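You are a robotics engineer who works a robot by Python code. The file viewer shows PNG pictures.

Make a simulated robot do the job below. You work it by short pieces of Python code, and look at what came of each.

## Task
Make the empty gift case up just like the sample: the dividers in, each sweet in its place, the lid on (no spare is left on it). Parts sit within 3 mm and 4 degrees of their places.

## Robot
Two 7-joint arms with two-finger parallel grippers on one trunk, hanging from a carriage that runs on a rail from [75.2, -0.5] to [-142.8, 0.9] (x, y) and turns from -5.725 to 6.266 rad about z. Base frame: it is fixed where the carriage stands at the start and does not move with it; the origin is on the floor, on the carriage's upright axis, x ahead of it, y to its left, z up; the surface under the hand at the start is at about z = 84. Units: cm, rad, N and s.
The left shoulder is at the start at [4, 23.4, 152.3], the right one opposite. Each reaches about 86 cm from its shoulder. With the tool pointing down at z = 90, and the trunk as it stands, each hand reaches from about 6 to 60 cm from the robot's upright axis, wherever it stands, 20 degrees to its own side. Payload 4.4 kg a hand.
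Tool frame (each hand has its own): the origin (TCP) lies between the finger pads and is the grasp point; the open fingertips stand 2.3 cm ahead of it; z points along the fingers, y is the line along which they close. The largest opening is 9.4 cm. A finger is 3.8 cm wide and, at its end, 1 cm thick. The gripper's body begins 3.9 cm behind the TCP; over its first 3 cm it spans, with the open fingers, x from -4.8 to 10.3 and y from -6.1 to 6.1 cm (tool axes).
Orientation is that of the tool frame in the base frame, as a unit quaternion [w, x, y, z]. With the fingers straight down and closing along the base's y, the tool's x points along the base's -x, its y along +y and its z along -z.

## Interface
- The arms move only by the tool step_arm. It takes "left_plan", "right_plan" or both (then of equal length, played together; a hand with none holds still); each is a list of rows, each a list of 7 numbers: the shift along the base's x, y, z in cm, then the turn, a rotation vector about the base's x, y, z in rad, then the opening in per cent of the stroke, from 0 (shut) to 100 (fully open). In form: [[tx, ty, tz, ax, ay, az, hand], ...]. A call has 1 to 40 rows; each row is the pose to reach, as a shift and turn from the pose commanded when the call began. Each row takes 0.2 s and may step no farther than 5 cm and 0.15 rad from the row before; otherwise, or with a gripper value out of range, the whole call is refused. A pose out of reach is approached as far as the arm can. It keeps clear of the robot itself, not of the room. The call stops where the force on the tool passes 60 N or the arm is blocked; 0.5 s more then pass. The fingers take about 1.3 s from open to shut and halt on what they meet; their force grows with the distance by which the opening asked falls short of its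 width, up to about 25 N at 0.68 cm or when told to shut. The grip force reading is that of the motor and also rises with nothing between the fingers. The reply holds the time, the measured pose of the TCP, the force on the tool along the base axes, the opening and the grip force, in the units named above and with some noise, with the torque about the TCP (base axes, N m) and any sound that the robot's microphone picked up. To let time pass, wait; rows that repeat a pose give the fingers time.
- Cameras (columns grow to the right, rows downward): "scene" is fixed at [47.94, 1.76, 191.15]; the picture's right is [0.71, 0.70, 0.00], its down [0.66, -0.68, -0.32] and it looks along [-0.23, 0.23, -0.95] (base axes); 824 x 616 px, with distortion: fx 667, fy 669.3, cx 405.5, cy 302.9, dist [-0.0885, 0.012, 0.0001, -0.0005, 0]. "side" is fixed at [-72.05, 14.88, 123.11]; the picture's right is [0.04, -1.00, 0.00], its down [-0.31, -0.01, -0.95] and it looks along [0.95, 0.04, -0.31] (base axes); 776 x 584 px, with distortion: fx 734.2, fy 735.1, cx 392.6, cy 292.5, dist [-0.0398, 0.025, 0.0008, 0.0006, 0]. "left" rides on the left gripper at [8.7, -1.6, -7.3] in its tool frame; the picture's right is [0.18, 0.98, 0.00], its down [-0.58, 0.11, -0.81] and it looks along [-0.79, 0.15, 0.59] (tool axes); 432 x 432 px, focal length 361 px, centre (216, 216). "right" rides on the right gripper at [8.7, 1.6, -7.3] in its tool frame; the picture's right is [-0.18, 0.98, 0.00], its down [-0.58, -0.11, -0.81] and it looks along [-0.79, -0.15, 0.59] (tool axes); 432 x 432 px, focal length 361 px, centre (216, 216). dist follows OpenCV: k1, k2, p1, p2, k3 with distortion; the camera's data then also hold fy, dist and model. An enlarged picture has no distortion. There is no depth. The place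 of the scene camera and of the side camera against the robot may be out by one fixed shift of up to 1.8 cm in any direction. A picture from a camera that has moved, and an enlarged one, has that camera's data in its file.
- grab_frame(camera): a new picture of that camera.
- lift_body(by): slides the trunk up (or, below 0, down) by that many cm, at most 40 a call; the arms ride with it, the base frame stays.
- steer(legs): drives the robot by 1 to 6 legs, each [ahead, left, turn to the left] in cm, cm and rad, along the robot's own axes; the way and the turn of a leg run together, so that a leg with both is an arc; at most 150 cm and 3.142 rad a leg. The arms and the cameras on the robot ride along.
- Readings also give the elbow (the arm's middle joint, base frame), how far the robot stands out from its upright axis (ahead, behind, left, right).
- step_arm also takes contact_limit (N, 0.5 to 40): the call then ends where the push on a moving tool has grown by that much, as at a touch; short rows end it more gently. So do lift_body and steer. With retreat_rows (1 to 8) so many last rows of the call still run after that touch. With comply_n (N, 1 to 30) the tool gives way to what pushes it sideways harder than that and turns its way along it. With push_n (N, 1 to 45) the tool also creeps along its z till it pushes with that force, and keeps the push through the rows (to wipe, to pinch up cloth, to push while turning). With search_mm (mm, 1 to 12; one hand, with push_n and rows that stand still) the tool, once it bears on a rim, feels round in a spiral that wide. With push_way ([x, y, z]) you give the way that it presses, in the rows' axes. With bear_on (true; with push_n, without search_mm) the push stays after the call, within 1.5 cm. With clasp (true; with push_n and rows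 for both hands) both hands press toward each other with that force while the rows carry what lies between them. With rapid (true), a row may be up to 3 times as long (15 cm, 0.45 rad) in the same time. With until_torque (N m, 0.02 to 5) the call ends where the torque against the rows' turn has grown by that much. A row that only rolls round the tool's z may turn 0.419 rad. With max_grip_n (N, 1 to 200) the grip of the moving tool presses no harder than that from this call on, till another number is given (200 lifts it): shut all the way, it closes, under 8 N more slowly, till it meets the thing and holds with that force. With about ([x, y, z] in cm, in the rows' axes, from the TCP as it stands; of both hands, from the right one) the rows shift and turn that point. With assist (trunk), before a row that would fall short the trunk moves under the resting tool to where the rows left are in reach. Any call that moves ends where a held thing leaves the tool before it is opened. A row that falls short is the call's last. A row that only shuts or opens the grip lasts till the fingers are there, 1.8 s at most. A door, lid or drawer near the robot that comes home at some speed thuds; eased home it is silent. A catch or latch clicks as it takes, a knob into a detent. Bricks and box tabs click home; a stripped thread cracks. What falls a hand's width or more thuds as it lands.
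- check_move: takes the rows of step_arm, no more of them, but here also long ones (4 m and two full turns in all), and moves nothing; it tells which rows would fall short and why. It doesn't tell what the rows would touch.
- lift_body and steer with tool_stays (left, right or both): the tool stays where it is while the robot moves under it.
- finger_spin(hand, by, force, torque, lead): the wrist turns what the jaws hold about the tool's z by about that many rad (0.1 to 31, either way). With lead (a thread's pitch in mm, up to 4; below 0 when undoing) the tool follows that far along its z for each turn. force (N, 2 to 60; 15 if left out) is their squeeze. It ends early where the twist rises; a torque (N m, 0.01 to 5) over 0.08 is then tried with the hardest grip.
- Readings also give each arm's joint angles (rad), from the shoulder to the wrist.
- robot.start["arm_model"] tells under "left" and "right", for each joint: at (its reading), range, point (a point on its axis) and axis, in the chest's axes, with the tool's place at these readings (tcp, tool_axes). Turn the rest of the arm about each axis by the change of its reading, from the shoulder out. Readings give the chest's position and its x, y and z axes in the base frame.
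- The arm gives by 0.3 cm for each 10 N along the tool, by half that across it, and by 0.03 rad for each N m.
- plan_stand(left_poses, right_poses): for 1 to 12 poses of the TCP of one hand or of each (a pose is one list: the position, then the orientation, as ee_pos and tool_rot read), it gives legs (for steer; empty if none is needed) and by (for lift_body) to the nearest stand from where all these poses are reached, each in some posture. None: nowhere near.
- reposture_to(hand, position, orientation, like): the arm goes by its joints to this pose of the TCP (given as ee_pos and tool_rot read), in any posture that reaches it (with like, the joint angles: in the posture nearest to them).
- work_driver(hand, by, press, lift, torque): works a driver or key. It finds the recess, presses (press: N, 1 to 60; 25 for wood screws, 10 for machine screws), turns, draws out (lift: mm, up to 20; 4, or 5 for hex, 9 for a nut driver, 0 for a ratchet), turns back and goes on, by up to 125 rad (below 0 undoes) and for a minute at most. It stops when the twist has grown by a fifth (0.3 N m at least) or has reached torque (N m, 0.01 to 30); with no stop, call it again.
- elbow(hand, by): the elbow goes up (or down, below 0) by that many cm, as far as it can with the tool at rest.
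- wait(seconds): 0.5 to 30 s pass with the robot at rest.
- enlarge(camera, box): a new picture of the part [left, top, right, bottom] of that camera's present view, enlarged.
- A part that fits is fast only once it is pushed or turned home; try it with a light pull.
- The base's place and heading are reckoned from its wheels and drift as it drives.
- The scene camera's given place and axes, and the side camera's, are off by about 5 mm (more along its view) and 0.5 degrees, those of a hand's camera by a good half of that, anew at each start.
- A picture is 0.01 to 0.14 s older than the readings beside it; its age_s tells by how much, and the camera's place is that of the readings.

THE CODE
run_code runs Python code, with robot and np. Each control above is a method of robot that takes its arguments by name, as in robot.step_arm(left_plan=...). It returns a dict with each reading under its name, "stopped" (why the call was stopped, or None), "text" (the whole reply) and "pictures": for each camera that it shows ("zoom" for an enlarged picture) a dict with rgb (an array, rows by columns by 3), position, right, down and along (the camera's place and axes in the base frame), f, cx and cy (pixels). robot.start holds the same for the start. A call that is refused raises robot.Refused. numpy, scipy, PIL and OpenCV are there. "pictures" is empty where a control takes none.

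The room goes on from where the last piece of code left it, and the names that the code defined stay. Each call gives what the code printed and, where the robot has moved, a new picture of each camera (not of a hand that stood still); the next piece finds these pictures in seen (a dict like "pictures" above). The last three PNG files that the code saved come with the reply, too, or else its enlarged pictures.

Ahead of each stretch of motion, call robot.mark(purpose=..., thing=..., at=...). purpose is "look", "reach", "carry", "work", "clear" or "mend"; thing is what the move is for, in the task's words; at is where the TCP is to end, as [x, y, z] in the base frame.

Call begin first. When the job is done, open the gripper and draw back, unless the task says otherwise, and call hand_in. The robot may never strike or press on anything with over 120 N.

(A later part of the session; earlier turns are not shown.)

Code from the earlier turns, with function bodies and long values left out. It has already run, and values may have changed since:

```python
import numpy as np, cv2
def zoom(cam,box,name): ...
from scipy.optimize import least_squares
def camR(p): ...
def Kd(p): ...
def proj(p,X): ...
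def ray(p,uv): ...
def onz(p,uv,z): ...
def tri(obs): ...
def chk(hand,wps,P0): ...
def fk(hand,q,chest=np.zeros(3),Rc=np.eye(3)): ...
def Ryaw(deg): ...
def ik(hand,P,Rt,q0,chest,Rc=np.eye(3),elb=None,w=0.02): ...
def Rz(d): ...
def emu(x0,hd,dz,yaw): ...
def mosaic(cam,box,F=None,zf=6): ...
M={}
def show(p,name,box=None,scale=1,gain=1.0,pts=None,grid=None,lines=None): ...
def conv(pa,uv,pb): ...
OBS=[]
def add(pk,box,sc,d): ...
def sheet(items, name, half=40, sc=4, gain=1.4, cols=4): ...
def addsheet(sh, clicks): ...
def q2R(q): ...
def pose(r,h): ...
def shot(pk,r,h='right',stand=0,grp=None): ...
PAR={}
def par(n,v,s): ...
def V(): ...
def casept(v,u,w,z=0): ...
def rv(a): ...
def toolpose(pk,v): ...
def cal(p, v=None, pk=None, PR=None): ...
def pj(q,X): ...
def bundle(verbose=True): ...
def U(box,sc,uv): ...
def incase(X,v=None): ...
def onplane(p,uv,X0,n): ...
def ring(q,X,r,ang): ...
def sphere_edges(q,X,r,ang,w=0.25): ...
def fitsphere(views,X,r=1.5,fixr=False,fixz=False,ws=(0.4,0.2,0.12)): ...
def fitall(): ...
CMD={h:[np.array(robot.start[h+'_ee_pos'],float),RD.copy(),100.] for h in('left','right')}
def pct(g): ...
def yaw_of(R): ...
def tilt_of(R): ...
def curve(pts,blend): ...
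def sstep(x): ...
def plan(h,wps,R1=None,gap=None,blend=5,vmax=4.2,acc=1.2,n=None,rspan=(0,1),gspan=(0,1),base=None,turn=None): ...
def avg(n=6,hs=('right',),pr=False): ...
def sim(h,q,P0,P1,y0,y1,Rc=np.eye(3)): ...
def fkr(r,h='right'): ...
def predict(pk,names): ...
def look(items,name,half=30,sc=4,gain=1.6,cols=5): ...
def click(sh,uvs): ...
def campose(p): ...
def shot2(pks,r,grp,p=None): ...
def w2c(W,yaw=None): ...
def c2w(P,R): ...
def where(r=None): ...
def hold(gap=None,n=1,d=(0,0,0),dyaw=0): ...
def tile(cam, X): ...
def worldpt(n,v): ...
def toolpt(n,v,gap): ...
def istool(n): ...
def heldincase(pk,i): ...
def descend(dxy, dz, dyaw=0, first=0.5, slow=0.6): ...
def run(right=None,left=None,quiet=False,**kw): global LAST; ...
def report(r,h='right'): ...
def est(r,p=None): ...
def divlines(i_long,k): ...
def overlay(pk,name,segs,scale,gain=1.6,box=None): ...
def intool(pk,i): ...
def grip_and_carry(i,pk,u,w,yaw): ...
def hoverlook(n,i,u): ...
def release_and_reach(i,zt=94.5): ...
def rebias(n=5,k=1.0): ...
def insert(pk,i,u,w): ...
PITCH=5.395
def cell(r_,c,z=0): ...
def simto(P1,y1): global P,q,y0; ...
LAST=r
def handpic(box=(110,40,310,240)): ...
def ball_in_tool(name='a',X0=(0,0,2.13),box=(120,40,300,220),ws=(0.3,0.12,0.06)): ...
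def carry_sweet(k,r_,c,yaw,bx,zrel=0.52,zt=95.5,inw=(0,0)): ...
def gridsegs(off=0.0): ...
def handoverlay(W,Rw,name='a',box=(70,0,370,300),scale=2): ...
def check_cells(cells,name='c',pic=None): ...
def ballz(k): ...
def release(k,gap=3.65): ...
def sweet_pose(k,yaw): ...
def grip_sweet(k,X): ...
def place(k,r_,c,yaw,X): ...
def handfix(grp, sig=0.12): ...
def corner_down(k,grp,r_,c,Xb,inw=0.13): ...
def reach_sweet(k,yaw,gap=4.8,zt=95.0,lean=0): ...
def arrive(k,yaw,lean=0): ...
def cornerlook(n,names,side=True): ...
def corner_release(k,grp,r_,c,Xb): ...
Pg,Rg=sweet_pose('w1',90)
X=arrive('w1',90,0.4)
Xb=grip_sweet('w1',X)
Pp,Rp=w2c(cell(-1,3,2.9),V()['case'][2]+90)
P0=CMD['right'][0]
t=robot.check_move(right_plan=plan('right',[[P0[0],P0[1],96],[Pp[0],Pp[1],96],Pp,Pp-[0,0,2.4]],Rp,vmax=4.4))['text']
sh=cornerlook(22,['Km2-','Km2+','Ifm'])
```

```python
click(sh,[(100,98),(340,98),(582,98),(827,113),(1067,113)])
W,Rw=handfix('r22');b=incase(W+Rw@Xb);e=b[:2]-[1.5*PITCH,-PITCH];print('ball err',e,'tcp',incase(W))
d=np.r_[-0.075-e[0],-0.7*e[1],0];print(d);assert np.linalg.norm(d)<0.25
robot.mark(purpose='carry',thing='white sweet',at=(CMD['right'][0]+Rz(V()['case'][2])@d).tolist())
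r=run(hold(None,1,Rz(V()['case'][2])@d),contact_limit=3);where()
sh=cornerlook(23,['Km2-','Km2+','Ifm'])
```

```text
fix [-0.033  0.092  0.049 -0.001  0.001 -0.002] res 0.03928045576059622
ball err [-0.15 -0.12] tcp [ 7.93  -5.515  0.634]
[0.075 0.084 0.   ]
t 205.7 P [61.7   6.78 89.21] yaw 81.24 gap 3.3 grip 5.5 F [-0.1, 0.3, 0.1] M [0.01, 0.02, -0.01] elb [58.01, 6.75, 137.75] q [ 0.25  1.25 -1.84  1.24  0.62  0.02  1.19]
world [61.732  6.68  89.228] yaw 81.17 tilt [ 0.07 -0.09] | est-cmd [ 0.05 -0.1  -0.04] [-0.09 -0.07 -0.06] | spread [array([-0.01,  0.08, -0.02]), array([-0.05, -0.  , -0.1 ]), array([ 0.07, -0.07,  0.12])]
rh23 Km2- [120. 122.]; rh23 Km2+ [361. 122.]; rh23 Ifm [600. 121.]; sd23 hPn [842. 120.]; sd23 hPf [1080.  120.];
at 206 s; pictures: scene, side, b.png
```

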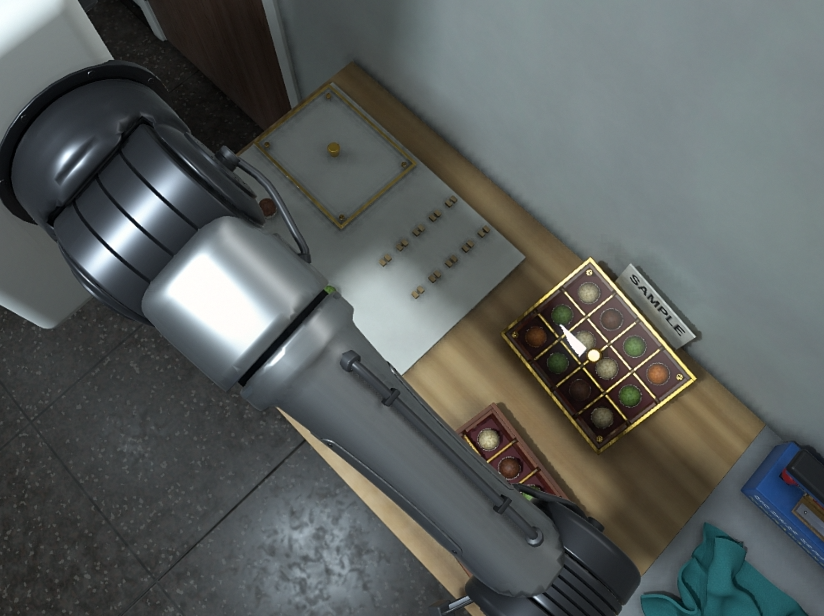

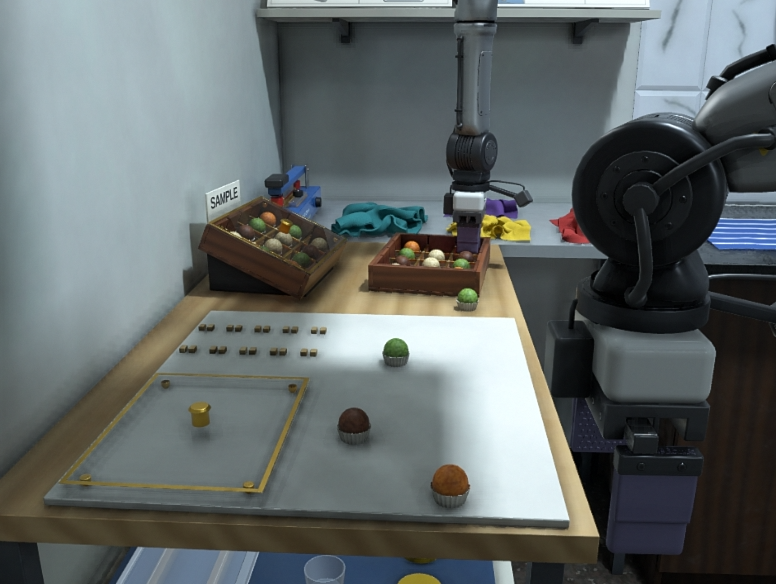

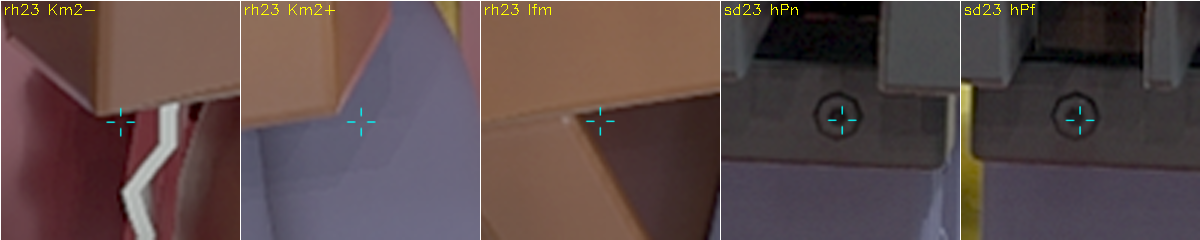

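```python
click(sh,[(98,116),(338,116),(575,114),(838,116),(1076,116)])
corner_release('w1','r23',-1,3,Xb)
Pg,Rg=sweet_pose('g4',35);P0=CMD['right'][0]
t=robot.check_move(right_plan=plan('right',[[P0[0],P0[1],95.7],[Pg[0],Pg[1],95],Pg],Rg,vmax=4.4))['text'];print(t);assert 'every' in t
X=arrive('g4',35,-0.4)
```

```text
fix [-0.06   0.03   0.035  0.     0.    -0.   ] res 0.016375521713861547
ball err [-0.063 -0.079] tcp [ 8.018 -5.474  0.563]
t 206.6 P [61.62  6.81 89.31] yaw 81.24 gap 3.54 grip 0.1 F [-1.7, -0.6, 1.4] M [-0.02, -0.02, 0.0] elb [58.03, 7.05, 138.04] q [ 0.25  1.25 -1.85  1.25  0.62  0.02  1.19]
every row is in reach
t 210.0 P [36.3   8.23 87.67] yaw 26.24 gap 4.82 grip 0.0 F [-0.4, 0.5, 0.5] M [-0.02, 0.03, -0.01] elb [53.74, 1.86, 130.86] q [-0.15  1.03 -1.25  1.73  0.2  -0.71  2.37]
world [36.374  8.097 87.7  ] yaw 26.24 tilt [ 0.13 -0.07] | est-cmd [-0.02 -0.11 -0.01] [-0.07 -0.13  0.01] | spread [array([-0.05,  0.12, -0.03]), array([ 0.  , -0.03, -0.05]), array([ 0.05, -0.08,  0.08])]
expected [-0.067  0.097  1.961]
ball in tool [-0.155  0.007  2.04 ] 0.99
at 210 s; pictures: scene, right, side, a.png
```

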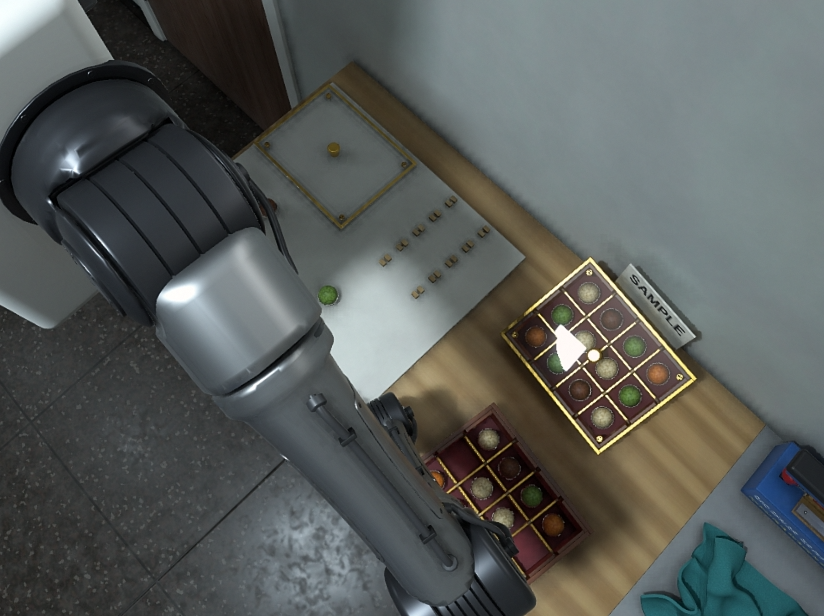

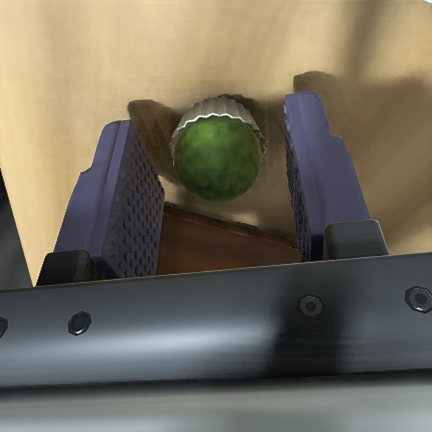

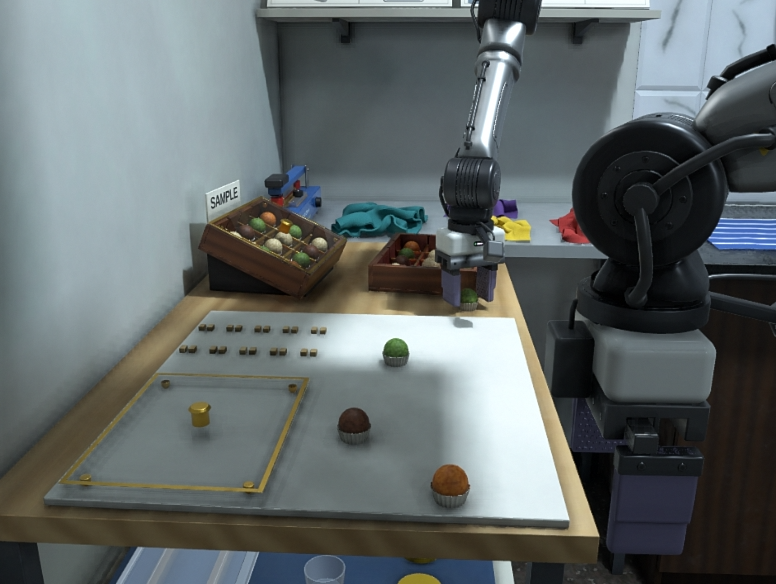

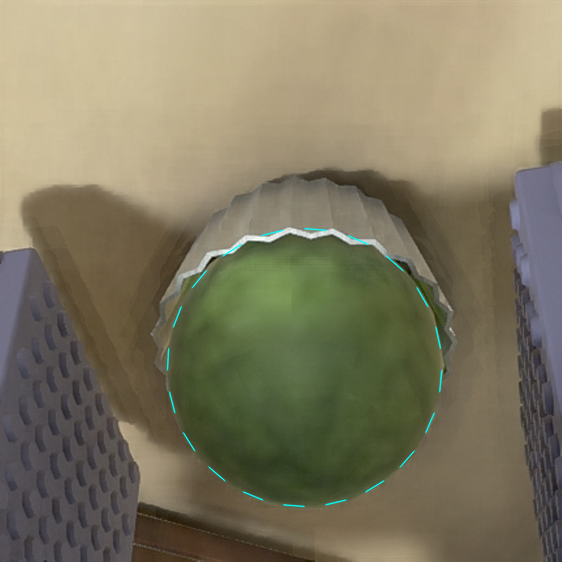

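```python
Xb=grip_sweet('g4',X)
Pp,Rp=w2c(cell(0,3,0.58),V()['case'][2]);P0=CMD['right'][0]
t=robot.check_move(right_plan=plan('right',[[P0[0],P0[1],95.5],[Pp[0],Pp[1],96],Pp],Rp,vmax=4.0))['text'];print(t);assert 'every' in t
W,Rw=carry_sweet('g4',0,3,0,Xb[0],zrel=0.62)
M['rh24']=mosaic('right',[0,0,432,280],zf=3);M['sd24']=tile('side',W+[0,0,2]);shot2(['rh24','sd24'],LAST,'r24')
sh=look([('rh24',['Kf0-','Kf0+','Kf1-','Kf1+','Ifp','Ifm']),('sd24',['sB','sC','sD'])],'b',half=40,sc=3)
handoverlay(W,Rw,'a')
```

```text
t 211.9 P [36.32  8.24 87.67] yaw 26.24 gap 3.27 grip 5.7 F [0.0, 0.3, -0.6] M [0.01, 0.05, 0.01] elb [53.74, 1.86, 130.86] q [-0.15  1.03 -1.25  1.73  0.2  -0.71  2.37]
world [36.388  8.101 87.698] yaw 26.25 tilt [ 0.14 -0.07] | est-cmd [-0.01 -0.11 -0.01] [-0.07 -0.14  0.01] | spread [array([-0.05,  0.12, -0.03]), array([-0.01, -0.04, -0.04]), array([ 0.06, -0.08,  0.07])]
ball in tool [-0.039 -0.012  2.044] 0.81
every row is in reach
t 215.6 P [62.62 12.27 89.3 ] yaw -8.60 gap 3.27 grip 6.2 F [-0.5, 0.3, -0.3] M [0.01, 0.0, 0.01] elb [57.56, 5.29, 137.18] q [ 0.02  1.23 -1.35  1.18  1.75 -0.24  1.46]
world [62.592 12.238 89.361] yaw -8.64 tilt [-0.3   0.12] | est-cmd [0.05 0.12 0.04] [0.12 0.3  0.13] | spread [array([ 0.05,  0.01, -0.06]), array([-0.04, -0.02, -0.03]), array([-0.01,  0.01,  0.09])]
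tcp in case [8.085 0.13  0.662] ball error [0.019 0.133]
rh24 Kf0- [121. 122.]; rh24 Kf0+ [362. 122.]; rh24 Kf1- [600. 122.]; rh24 Kf1+ [840. 120.]; rh24 Ifm [1081.  121.]; sd24 sB [122. 360.]; sd24 sC [362. 361.]; sd24 sD [602. 362.];
at 216 s; pictures: scene, right, side, b.png, a.png
```

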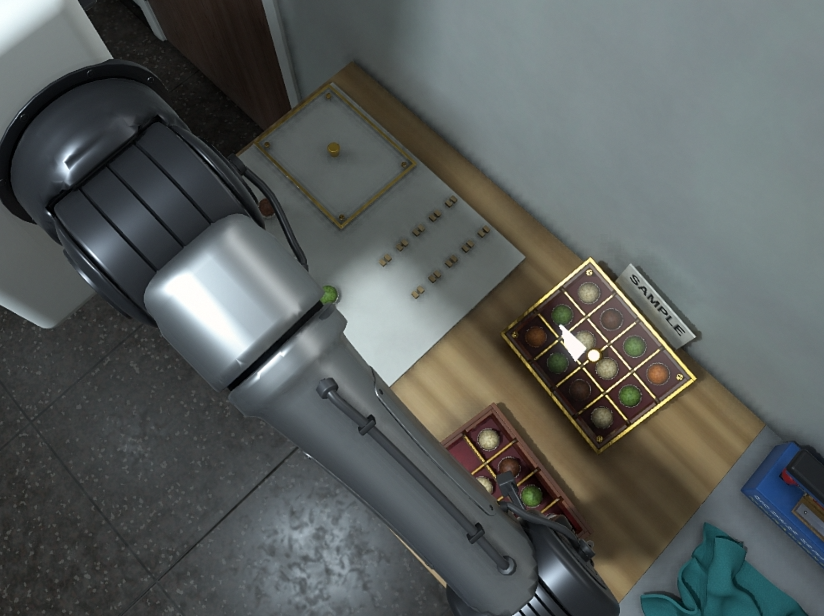

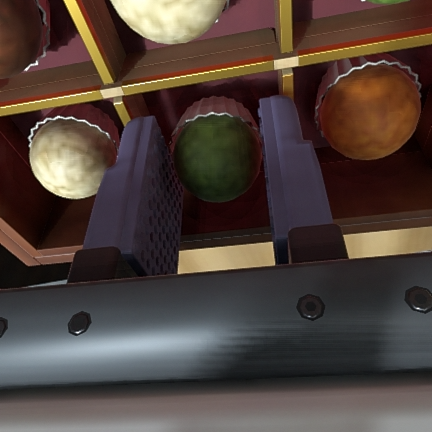

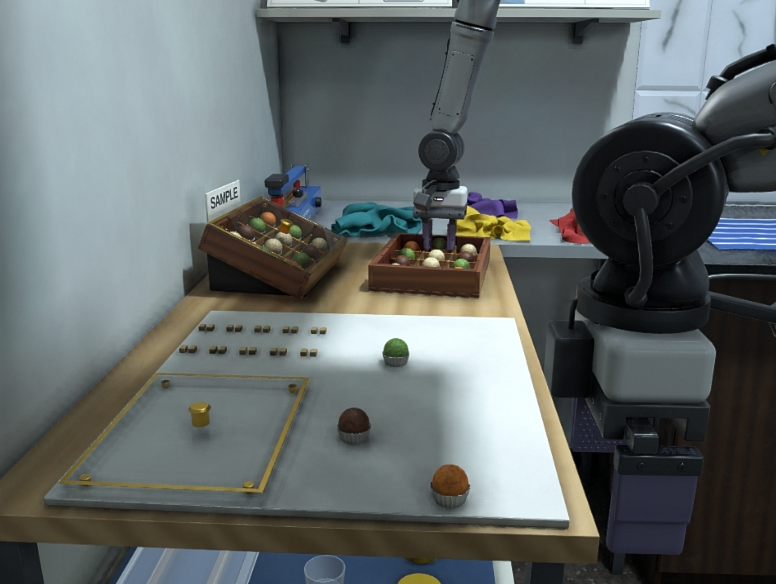

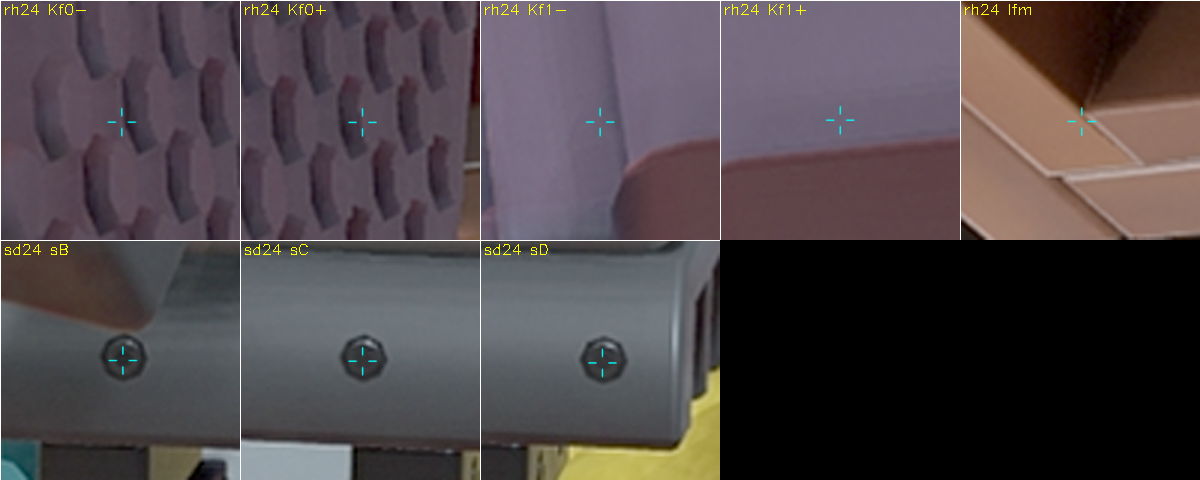

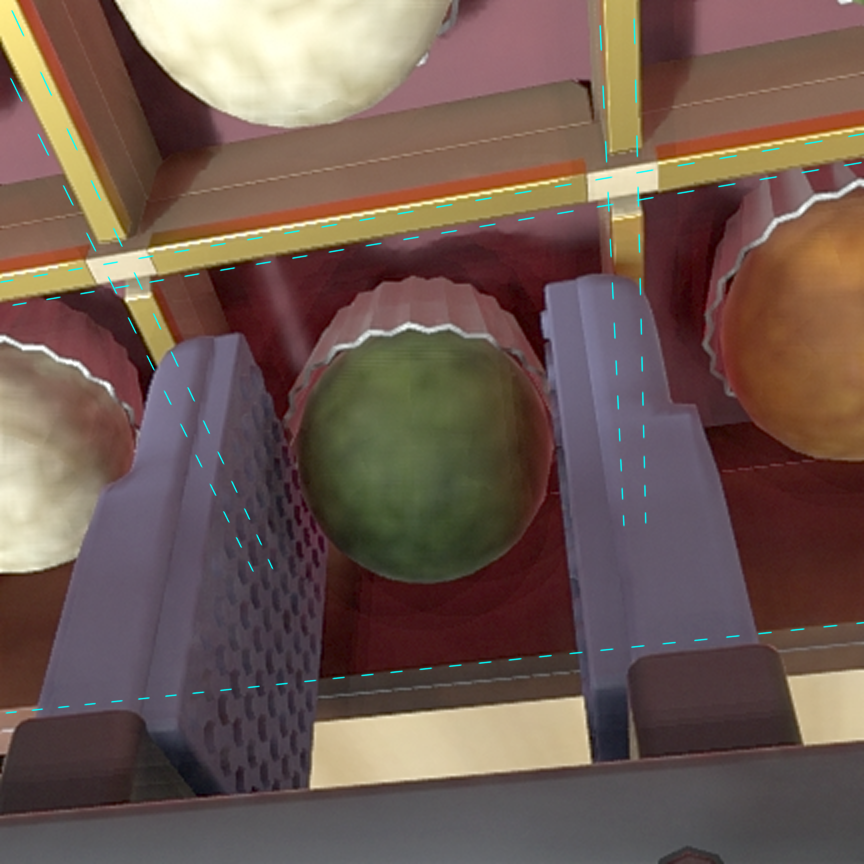

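```python
run(hold(None,1,Rz(V()['case'][2])@[-0.02,-0.08,-0.06]))
release('g4')
Pg,Rg=sweet_pose('g3',20);P0=CMD['right'][0]
t=robot.check_move(right_plan=plan('right',[[P0[0],P0[1],95.7],[Pg[0],Pg[1],95],Pg],Rg,vmax=4.4))['text'];print(t);assert 'every' in t
X=arrive('g3',20);check_cells([(0,3),(-1,3)]);
```

```text
t 216.3 P [62.69 12.13 89.12] yaw -8.60 gap 3.27 grip 5.8 F [-0.6, -0.2, -0.5] M [0.0, -0.03, 0.01] elb [57.55, 5.14, 136.7] q [ 0.02  1.23 -1.34  1.18  1.76 -0.24  1.45]
t 216.8 P [62.69 12.11 89.11] yaw -8.60 gap 3.66 grip 0.0 F [-0.1, -0.1, -0.2] M [-0.02, 0.0, -0.02] elb [57.92, 4.84, 137.05] q [ 0.02  1.23 -1.34  1.18  1.76 -0.24  1.45]
every row is in reach
t 220.7 P [12.42 18.57 88.5 ] yaw 11.02 gap 4.78 grip 0.0 F [0.6, -0.6, 0.1] M [0.04, -0.02, 0.0] elb [40.41, 9.0, 119.04] q [ 0.12  0.54 -1.33  1.7   0.26 -1.21  2.64]
world [12.503 18.522 88.496] yaw 11.05 tilt [ 0.14 -0.21] | est-cmd [-0.    0.06 -0.13] [-0.21 -0.14 -0.19] | spread [array([-0.06,  0.04,  0.  ]), array([ 0.05, -0.04, -0.02]), array([0.01, 0.  , 0.02])]
expected [ 0.011 -0.054  1.941]
ball in tool [ 0.034 -0.057  1.916] 0.97
(0, 3) ball off [ 0.11 -0.12] fit 0.58 rim off [ 0.11 -0.01]
(-1, 3) ball off [-0.13 -0.  ] fit 0.69 rim off [-0.13 -0.07]
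at 221 s; pictures: scene, right, side, a.png, c.png
```

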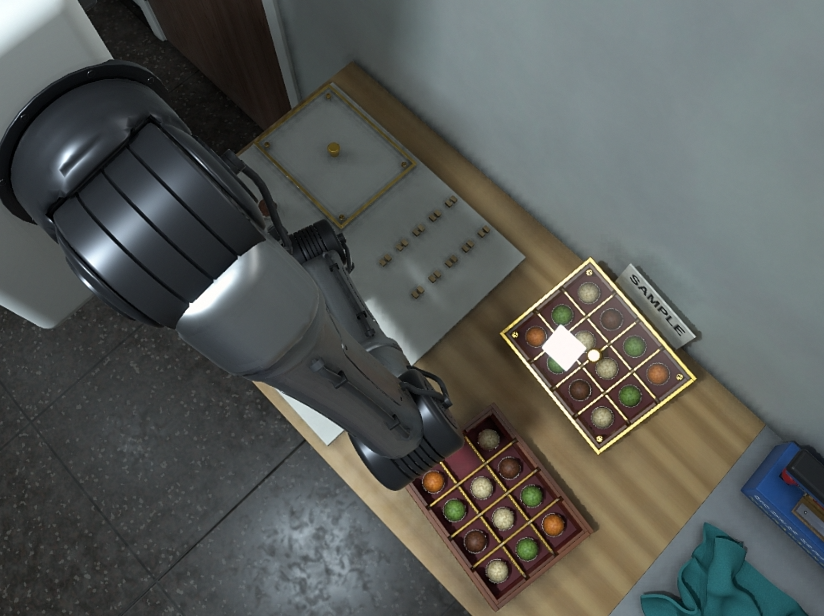

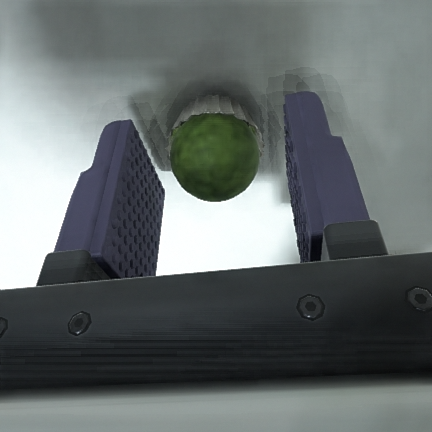

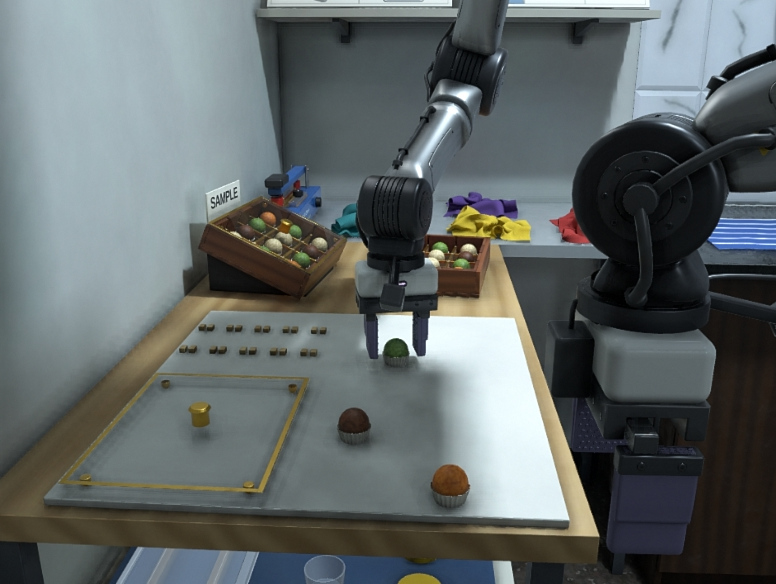

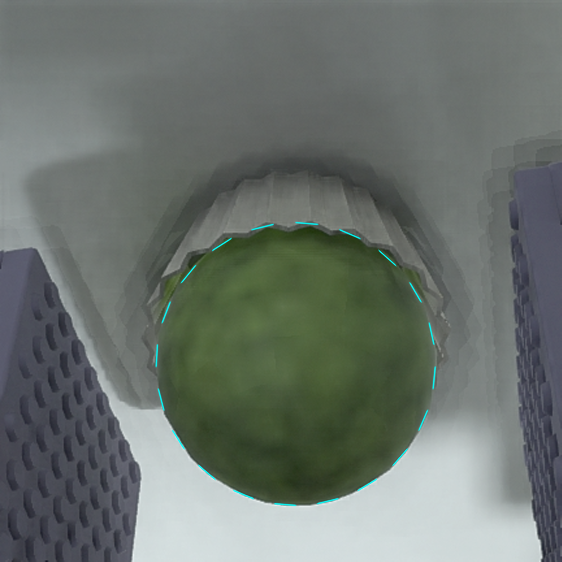

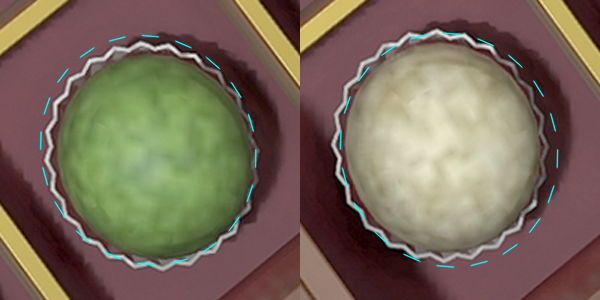

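```python
Xb=grip_sweet('g3',X)
W,Rw=carry_sweet('g3',0,0,0,Xb[0],zrel=0.62)
handoverlay(W,Rw,'a')
v=V();sc=cal(M['sc0']);sd=cal(M['sd0']);print(v['lid'],v['ldim'])
def lidpt(v,u,w,z=0):
    c=v['lid'];return Rz(c[2])@np.array([u,w,z])+[c[0],c[1],c[3]]
it=[]
for q in(sc,sd):
    for u,w,z in[(0,0,1),(-10.2,7.5,-.6),(10.2,7.5,-.6),(10.2,-7.5,-.6),(-10.2,-7.5,-.6)]:
        it.append((q,pj(q,lidpt(v,u,w,z)),'%g %g'%(u,w)))
shl=sheet(it,'b',half=60,sc=2,gain=1.7,cols=5)
```

```text
t 222.5 P [12.44 18.56 88.5 ] yaw 11.02 gap 3.23 grip 6.3 F [0.5, 0.7, -0.4] M [-0.01, 0.01, 0.01] elb [40.41, 9.0, 119.04] q [ 0.12  0.54 -1.33  1.7   0.26 -1.21  2.64]
world [12.521 18.546 88.504] yaw 11.02 tilt [ 0.11 -0.16] | est-cmd [ 0.01  0.09 -0.13] [-0.16 -0.11 -0.22] | spread [array([-0.06,  0.  , -0.  ]), array([ 0.05,  0.04, -0.01]), array([ 0.01, -0.04,  0.02])]
ball in tool [-0.004 -0.017  1.987] 0.98
t 226.6 P [46.43 14.64 89.27] yaw -8.83 gap 3.21 grip 5.5 F [-0.4, 0.6, 0.2] M [0.01, 0.01, -0.02] elb [56.63, 4.47, 135.11] q [-0.03  1.17 -1.23  1.6   0.59 -0.53  2.63]
world [46.557 14.555 89.296] yaw -8.84 tilt [-0.1  -0.16] | est-cmd [-0.02 -0.02 -0.02] [-0.16  0.1  -0.08] | spread [array([-0.11,  0.07, -0.03]), array([ 0.05, -0.  , -0.03]), array([ 0.05, -0.06,  0.05])]
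tcp in case [-8.116 -0.024  0.596] ball error [-0.022 -0.03 ]
[-6.63  37.731 -1.151 86.068] [11.899  9.187]
at 227 s; pictures: scene, right, side, a.png, b.png
```

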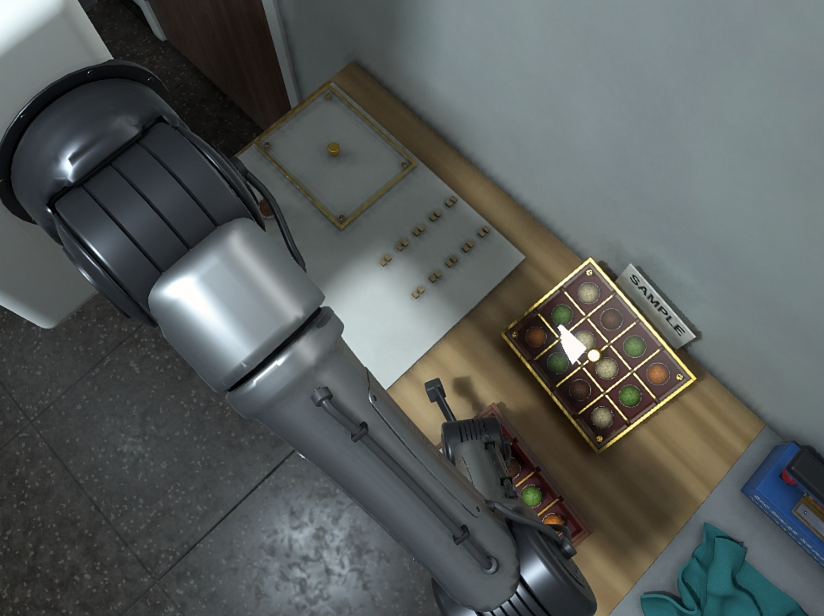

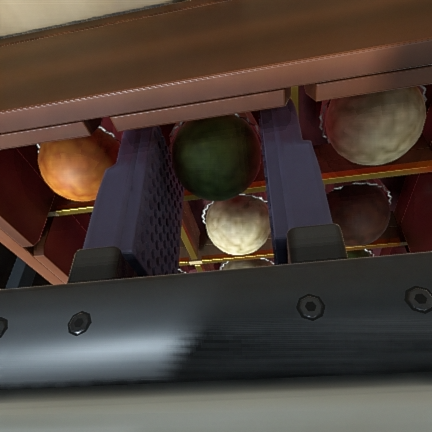

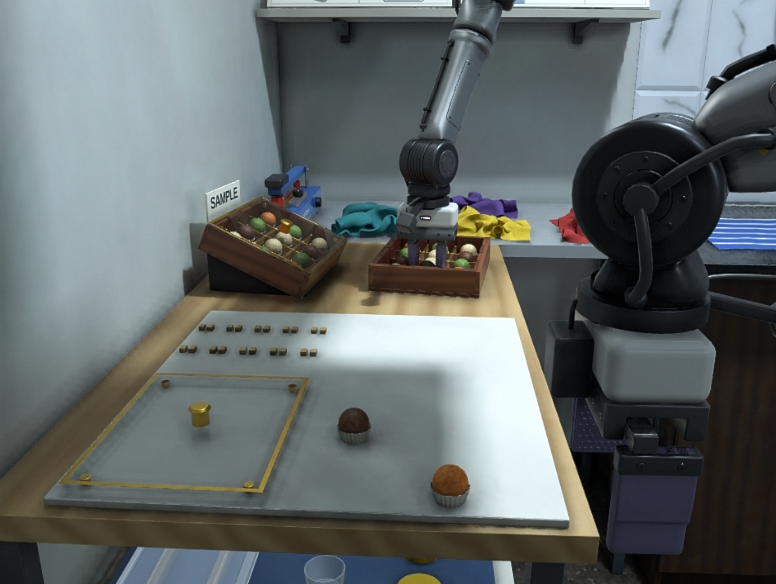

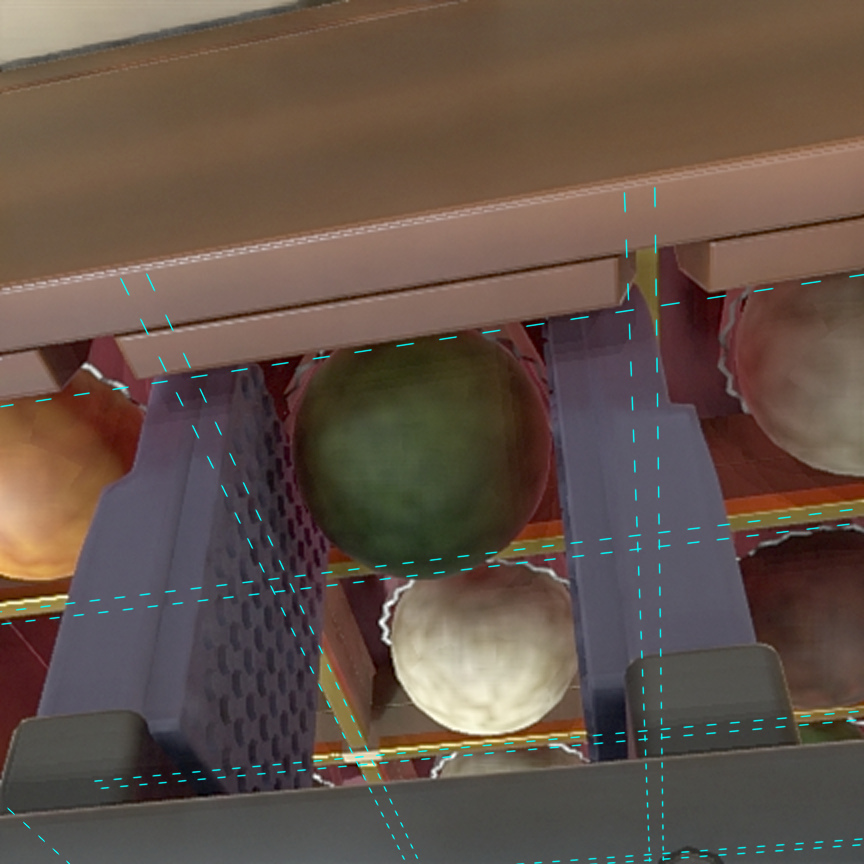

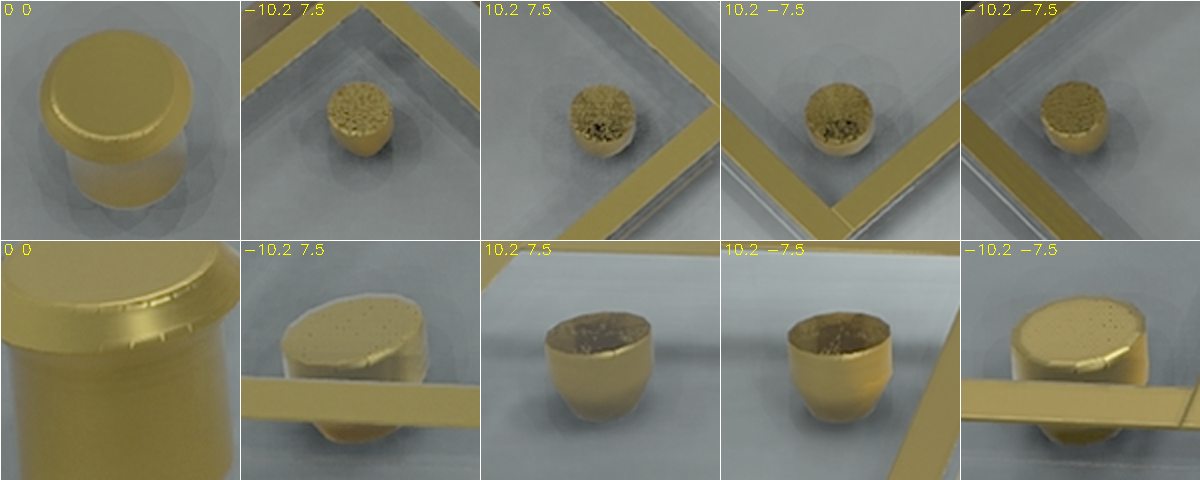

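```python
def S2(sh,uv):
    c,r=int(uv[0]//sh['size']),int(uv[1]//sh['size']);return U(sh['org'][r*sh['cols']+c],sh['sc'],np.array(uv)-[c*sh['size'],r*sh['size']])
def inlid(X): c=V()['lid'];return Rz(-c[2])@(X-[c[0],c[1],c[3]])
for a_,b_ in[((359,108),(354,329)),((603,114),(599,332)),((839,113),(839,333)),((1073,108),(1079,331))]:
    X,e=tri([(sc,S2(shl,a_)),(sd,S2(shl,b_))]);print('peg top',inlid(X),np.round(e,3))
X,e=tri([(sc,S2(shl,(113,84))),(sd,U([900,1340],3,(411,254)))]);print('knob top',inlid(X),e);KT=X
X,e=tri([(sc,S2(shl,(115,97))),(sd,U([900,1340],3,(413,300)))]);print('flange',inlid(X),e)
dk=(KT-sd['position'])@sd['along'];ds=(KT-sc['position'])@sc['along']
print('flange dia',(621-205)/3/4400*dk,152/2/4000*ds,'stem',(597-275)/3/4400*dk,'peg',(892-787)/2/4400*((lidpt(v,10.2,-7.5)-sd['position'])@sd['along']))
print('stem base',inlid(onplane(sd,U([900,1340],3,(436,575)),KT,np.array([1.,0,0]))))
```

```text
peg top [-10.223   7.509  -0.318] [0.006 0.006]
peg top [10.244  7.507 -0.329] [0.006 0.006]
peg top [10.221 -7.504 -0.32 ] [0.006 0.006]
peg top [-10.257  -7.508  -0.309] [0.005 0.005]
knob top [-0.023  0.007  1.974] [0.0076151290375385105, 0.00761512903754536]
flange [-0.007  0.003  1.672] [0.01370770239378979, 0.01370770239380016]
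flange dia 2.3463852029242958 2.234565225253151 stem 1.816192392648133 peg 1.0061082336344591
stem base [-0.023  0.015 -0.046]
at 227 s; pictures: none, as the robot has not moved
```

```python
release('g3')
v=V();Pg,Rg=w2c(lidpt(v,0,0,0.4+2.3),v['lid'][2]+90);P0=CMD['right'][0]
wps=[[P0[0],P0[1],95.7],[Pg[0],Pg[1],95],Pg];L=curve([P0]+wps,[(3.2,6),(6,3)])[1][-1]
rows=plan('right',wps,Rg,gap=4.4,blend=[(3.2,6),(6,3)],vmax=4.4,acc=0.9,rspan=(4/L,1-3/L),gspan=(5/L,5/L+0.15))
t=robot.check_move(right_plan=rows)['text'];print(t);assert 'every' in t
robot.mark(purpose='reach',thing='lid',at=Pg.tolist())
r=run(rows);W,Rw=where();print('knob in tool',Rw.T@(lidpt(v,0,0,1.97)-W))
M['sc25']=mosaic('scene',[392,397,602,614])
sh=look([('sc25',['Cnp','Cfp','Cfm','Cnm','Inp','Ifp','Ifm','Inm','Kn0-','Kf1+'])],'b',half=30,sc=4)
res=check_cells([(r_,c) for r_ in(1,0,-1) for c in range(4)],pic=M['sc25'])
overlay('sc25','a',gridsegs(),0.8)
```

```text
t 227.3 P [46.65 14.57 89.31] yaw -8.95 gap 3.61 grip 0.1 F [0.4, 0.0, 0.0] M [0.02, 0.01, 0.01] elb [56.6, 4.73, 135.06] q [-0.03  1.17 -1.23  1.6   0.59 -0.53  2.63]
every row is in reach
t 232.0 P [-6.67 37.82 88.73] yaw 88.87 gap 4.42 grip 0.1 F [-0.1, 0.2, 0.2] M [-0.01, -0.01, 0.01] elb [18.43, 25.49, 121.84] q [ 0.61 -0.05 -1.56  0.92  0.7  -1.09  1.2 ]
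world [-6.648 37.803 88.688] yaw 88.85 tilt [-0.12  0.01] | est-cmd [-0.02  0.07 -0.08] [ 0.01  0.12 -0.  ] | spread [array([0.01, 0.01, 0.04]), array([-0.1 , -0.02, -0.07]), array([0.09, 0.01, 0.03])]
knob in tool [ 0.071 -0.021  0.649]
sc25 Cnp [120. 122.]; sc25 Cfp [361. 120.]; sc25 Cfm [602. 121.]; sc25 Cnm [841. 123.]; sc25 Inp [1080.  120.]; sc25 Ifp [123. 363.]; sc25 Ifm [360. 360.]; sc25 Inm [603. 361.]; sc25 Kn0- [841. 362.]; sc25 Kf1+ [1080.  361.]; (1, 0) ball off [-0.01 -0.06] fit 0.53 rim off [0.03 0.01]
(1, 1) ball off [-0.01 -0.02] fit 0.69 rim off [-0.03 -0.09]
(1, 2) ball off [0.02 0.02] fit 0.6 rim off [-0.09  0.01]
(1, 3) ball off [-0.24 -0.13] fit 0.57 rim off [-0.23 -0.03]
(0, 0) ball off [0.1  0.03] fit 0.61 rim off [-0.05 -0.05]
(0, 1) ball off [-0.15  0.06] fit 0.5 rim off [-0.23  0.05]
(0, 2) ball off [ 0.01 -0.05] fit 0.59 rim off [-0.09 -0.11]
(0, 3) ball off [ 0.1  -0.12] fit 0.52 rim off [ 0.11 -0.01]
(-1, 0) ball off [-0.01 -0.02] fit 0.48 rim off [0.05 0.07]
(-1, 1) ball off [-0.09 -0.06] fit 0.44 rim off [-0.07  0.11]
(-1, 2) ball off [ 0.02 -0.03] fit 0.72 rim off [-0.01 -0.11]
(-1, 3) ball off [-0.09 -0.07] fit 0.8 rim off [-0.13 -0.07]
at 232 s; pictures: scene, right, side, b.png, c.png, a.png
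```

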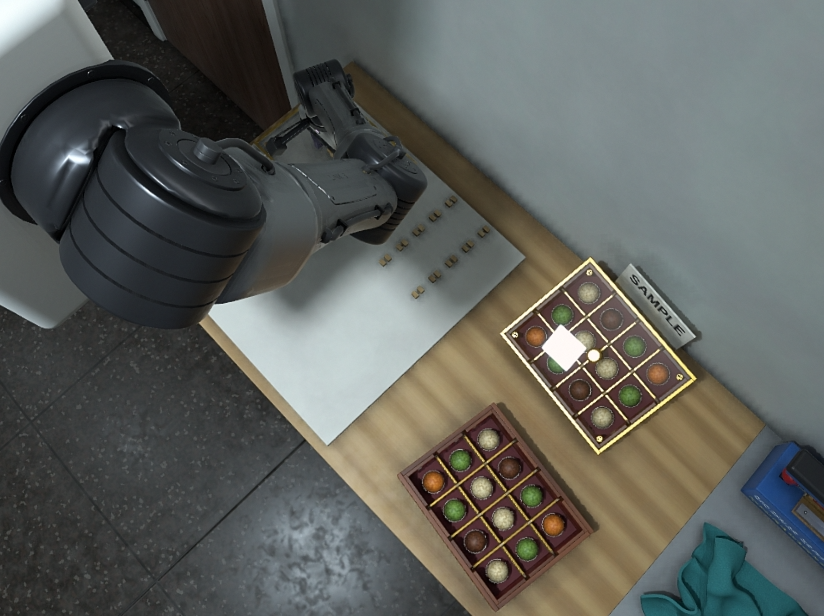

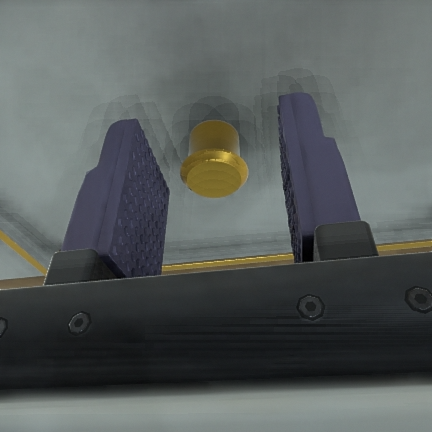

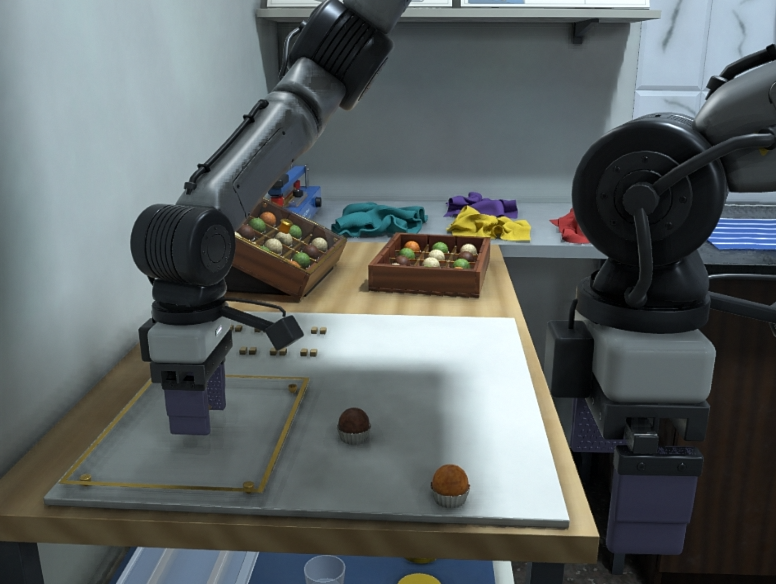

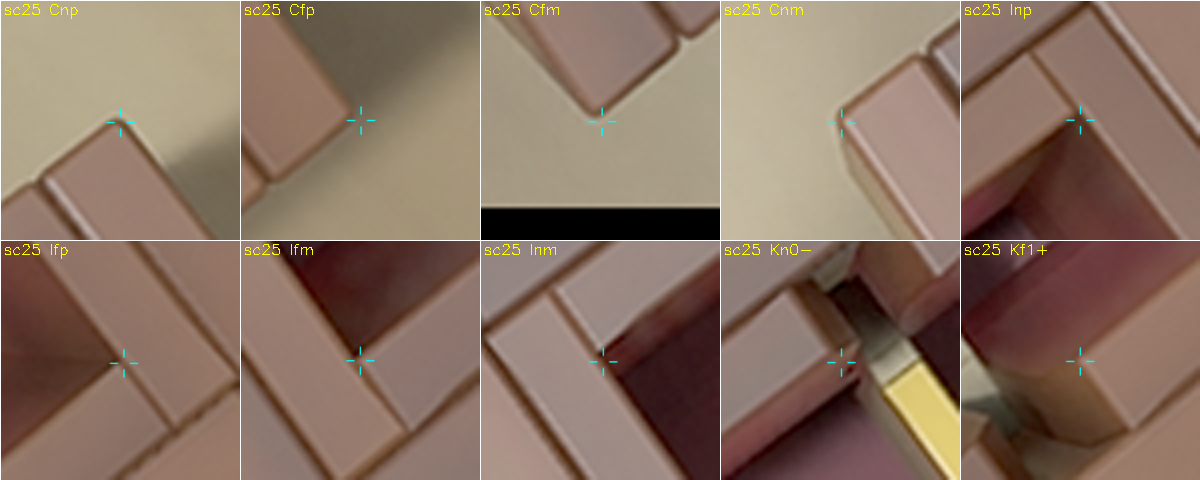

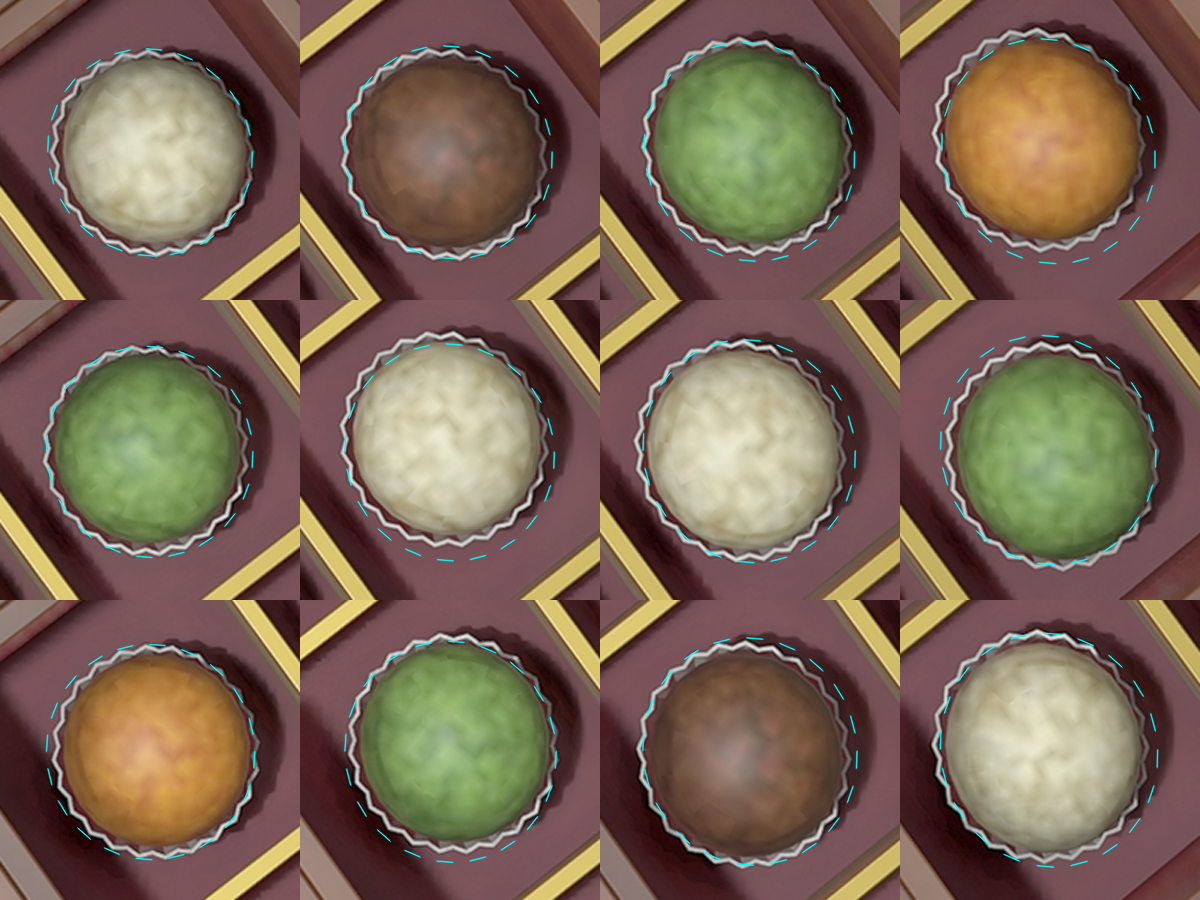

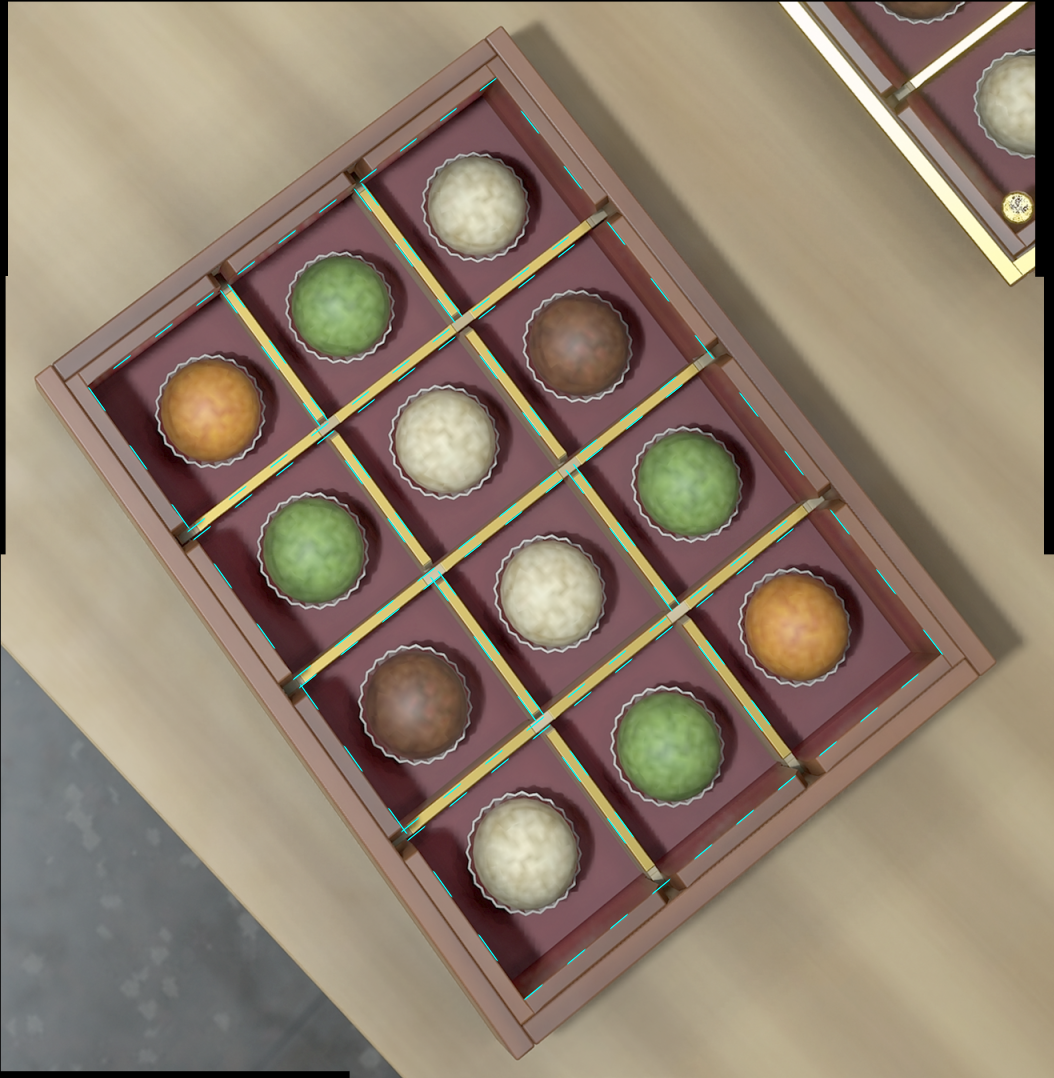

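```python
click(sh,[(118,114),(356,116),(597,119),(835,120),(1077,115),(119,360),(357,357),(599,355)])
def refit_case(pk):
    v=V();q=cal(M[pk]);ob=[o for o in OBS if o[0]==pk];c0=v['case'].copy()
    def f(x):
        v['case']=c0+np.r_[x,0];return np.ravel([pj(q,worldpt(n,v))-uv for _,n,uv in ob])
    s=least_squares(f,np.zeros(3));print('case shift',s.x,'res px',np.abs(s.fun).max());return c0+np.r_[s.x,0]
print(refit_case('sc1')); newcase=refit_case('sc25')
PAR['case'][0]=newcase
robot.mark(purpose='reach',thing='lid',at=CMD['right'][0].tolist())
r=run(hold(0,1),max_grip_n=200);W,Rw=where()
M['rh26']=handpic((140,80,290,230));show(M['rh26'],'a',None,1.6,1.6);
```

```text
case shift [ 0.001 -0.006  0.023] res px 1.3697416872441295
[54.582 13.336 -8.741 88.7  ]
case shift [-0.034  0.001 -0.009] res px 1.0934297556948422
t 232.9 P [-6.64 37.82 88.72] yaw 88.87 gap 2.22 grip 24.9 F [0.0, -0.5, -0.3] M [-0.01, 0.03, -0.03] elb [18.37, 25.44, 121.86] q [ 0.61 -0.05 -1.56  0.92  0.7  -1.09  1.2 ]
world [-6.631 37.8   88.679] yaw 88.85 tilt [-0.11  0.02] | est-cmd [-0.    0.07 -0.09] [ 0.02  0.11 -0.  ] | spread [array([0.02, 0.01, 0.04]), array([-0.11, -0.01, -0.07]), array([0.09, 0.  , 0.03])]
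at 233 s; pictures: scene, right, side, a.png
```

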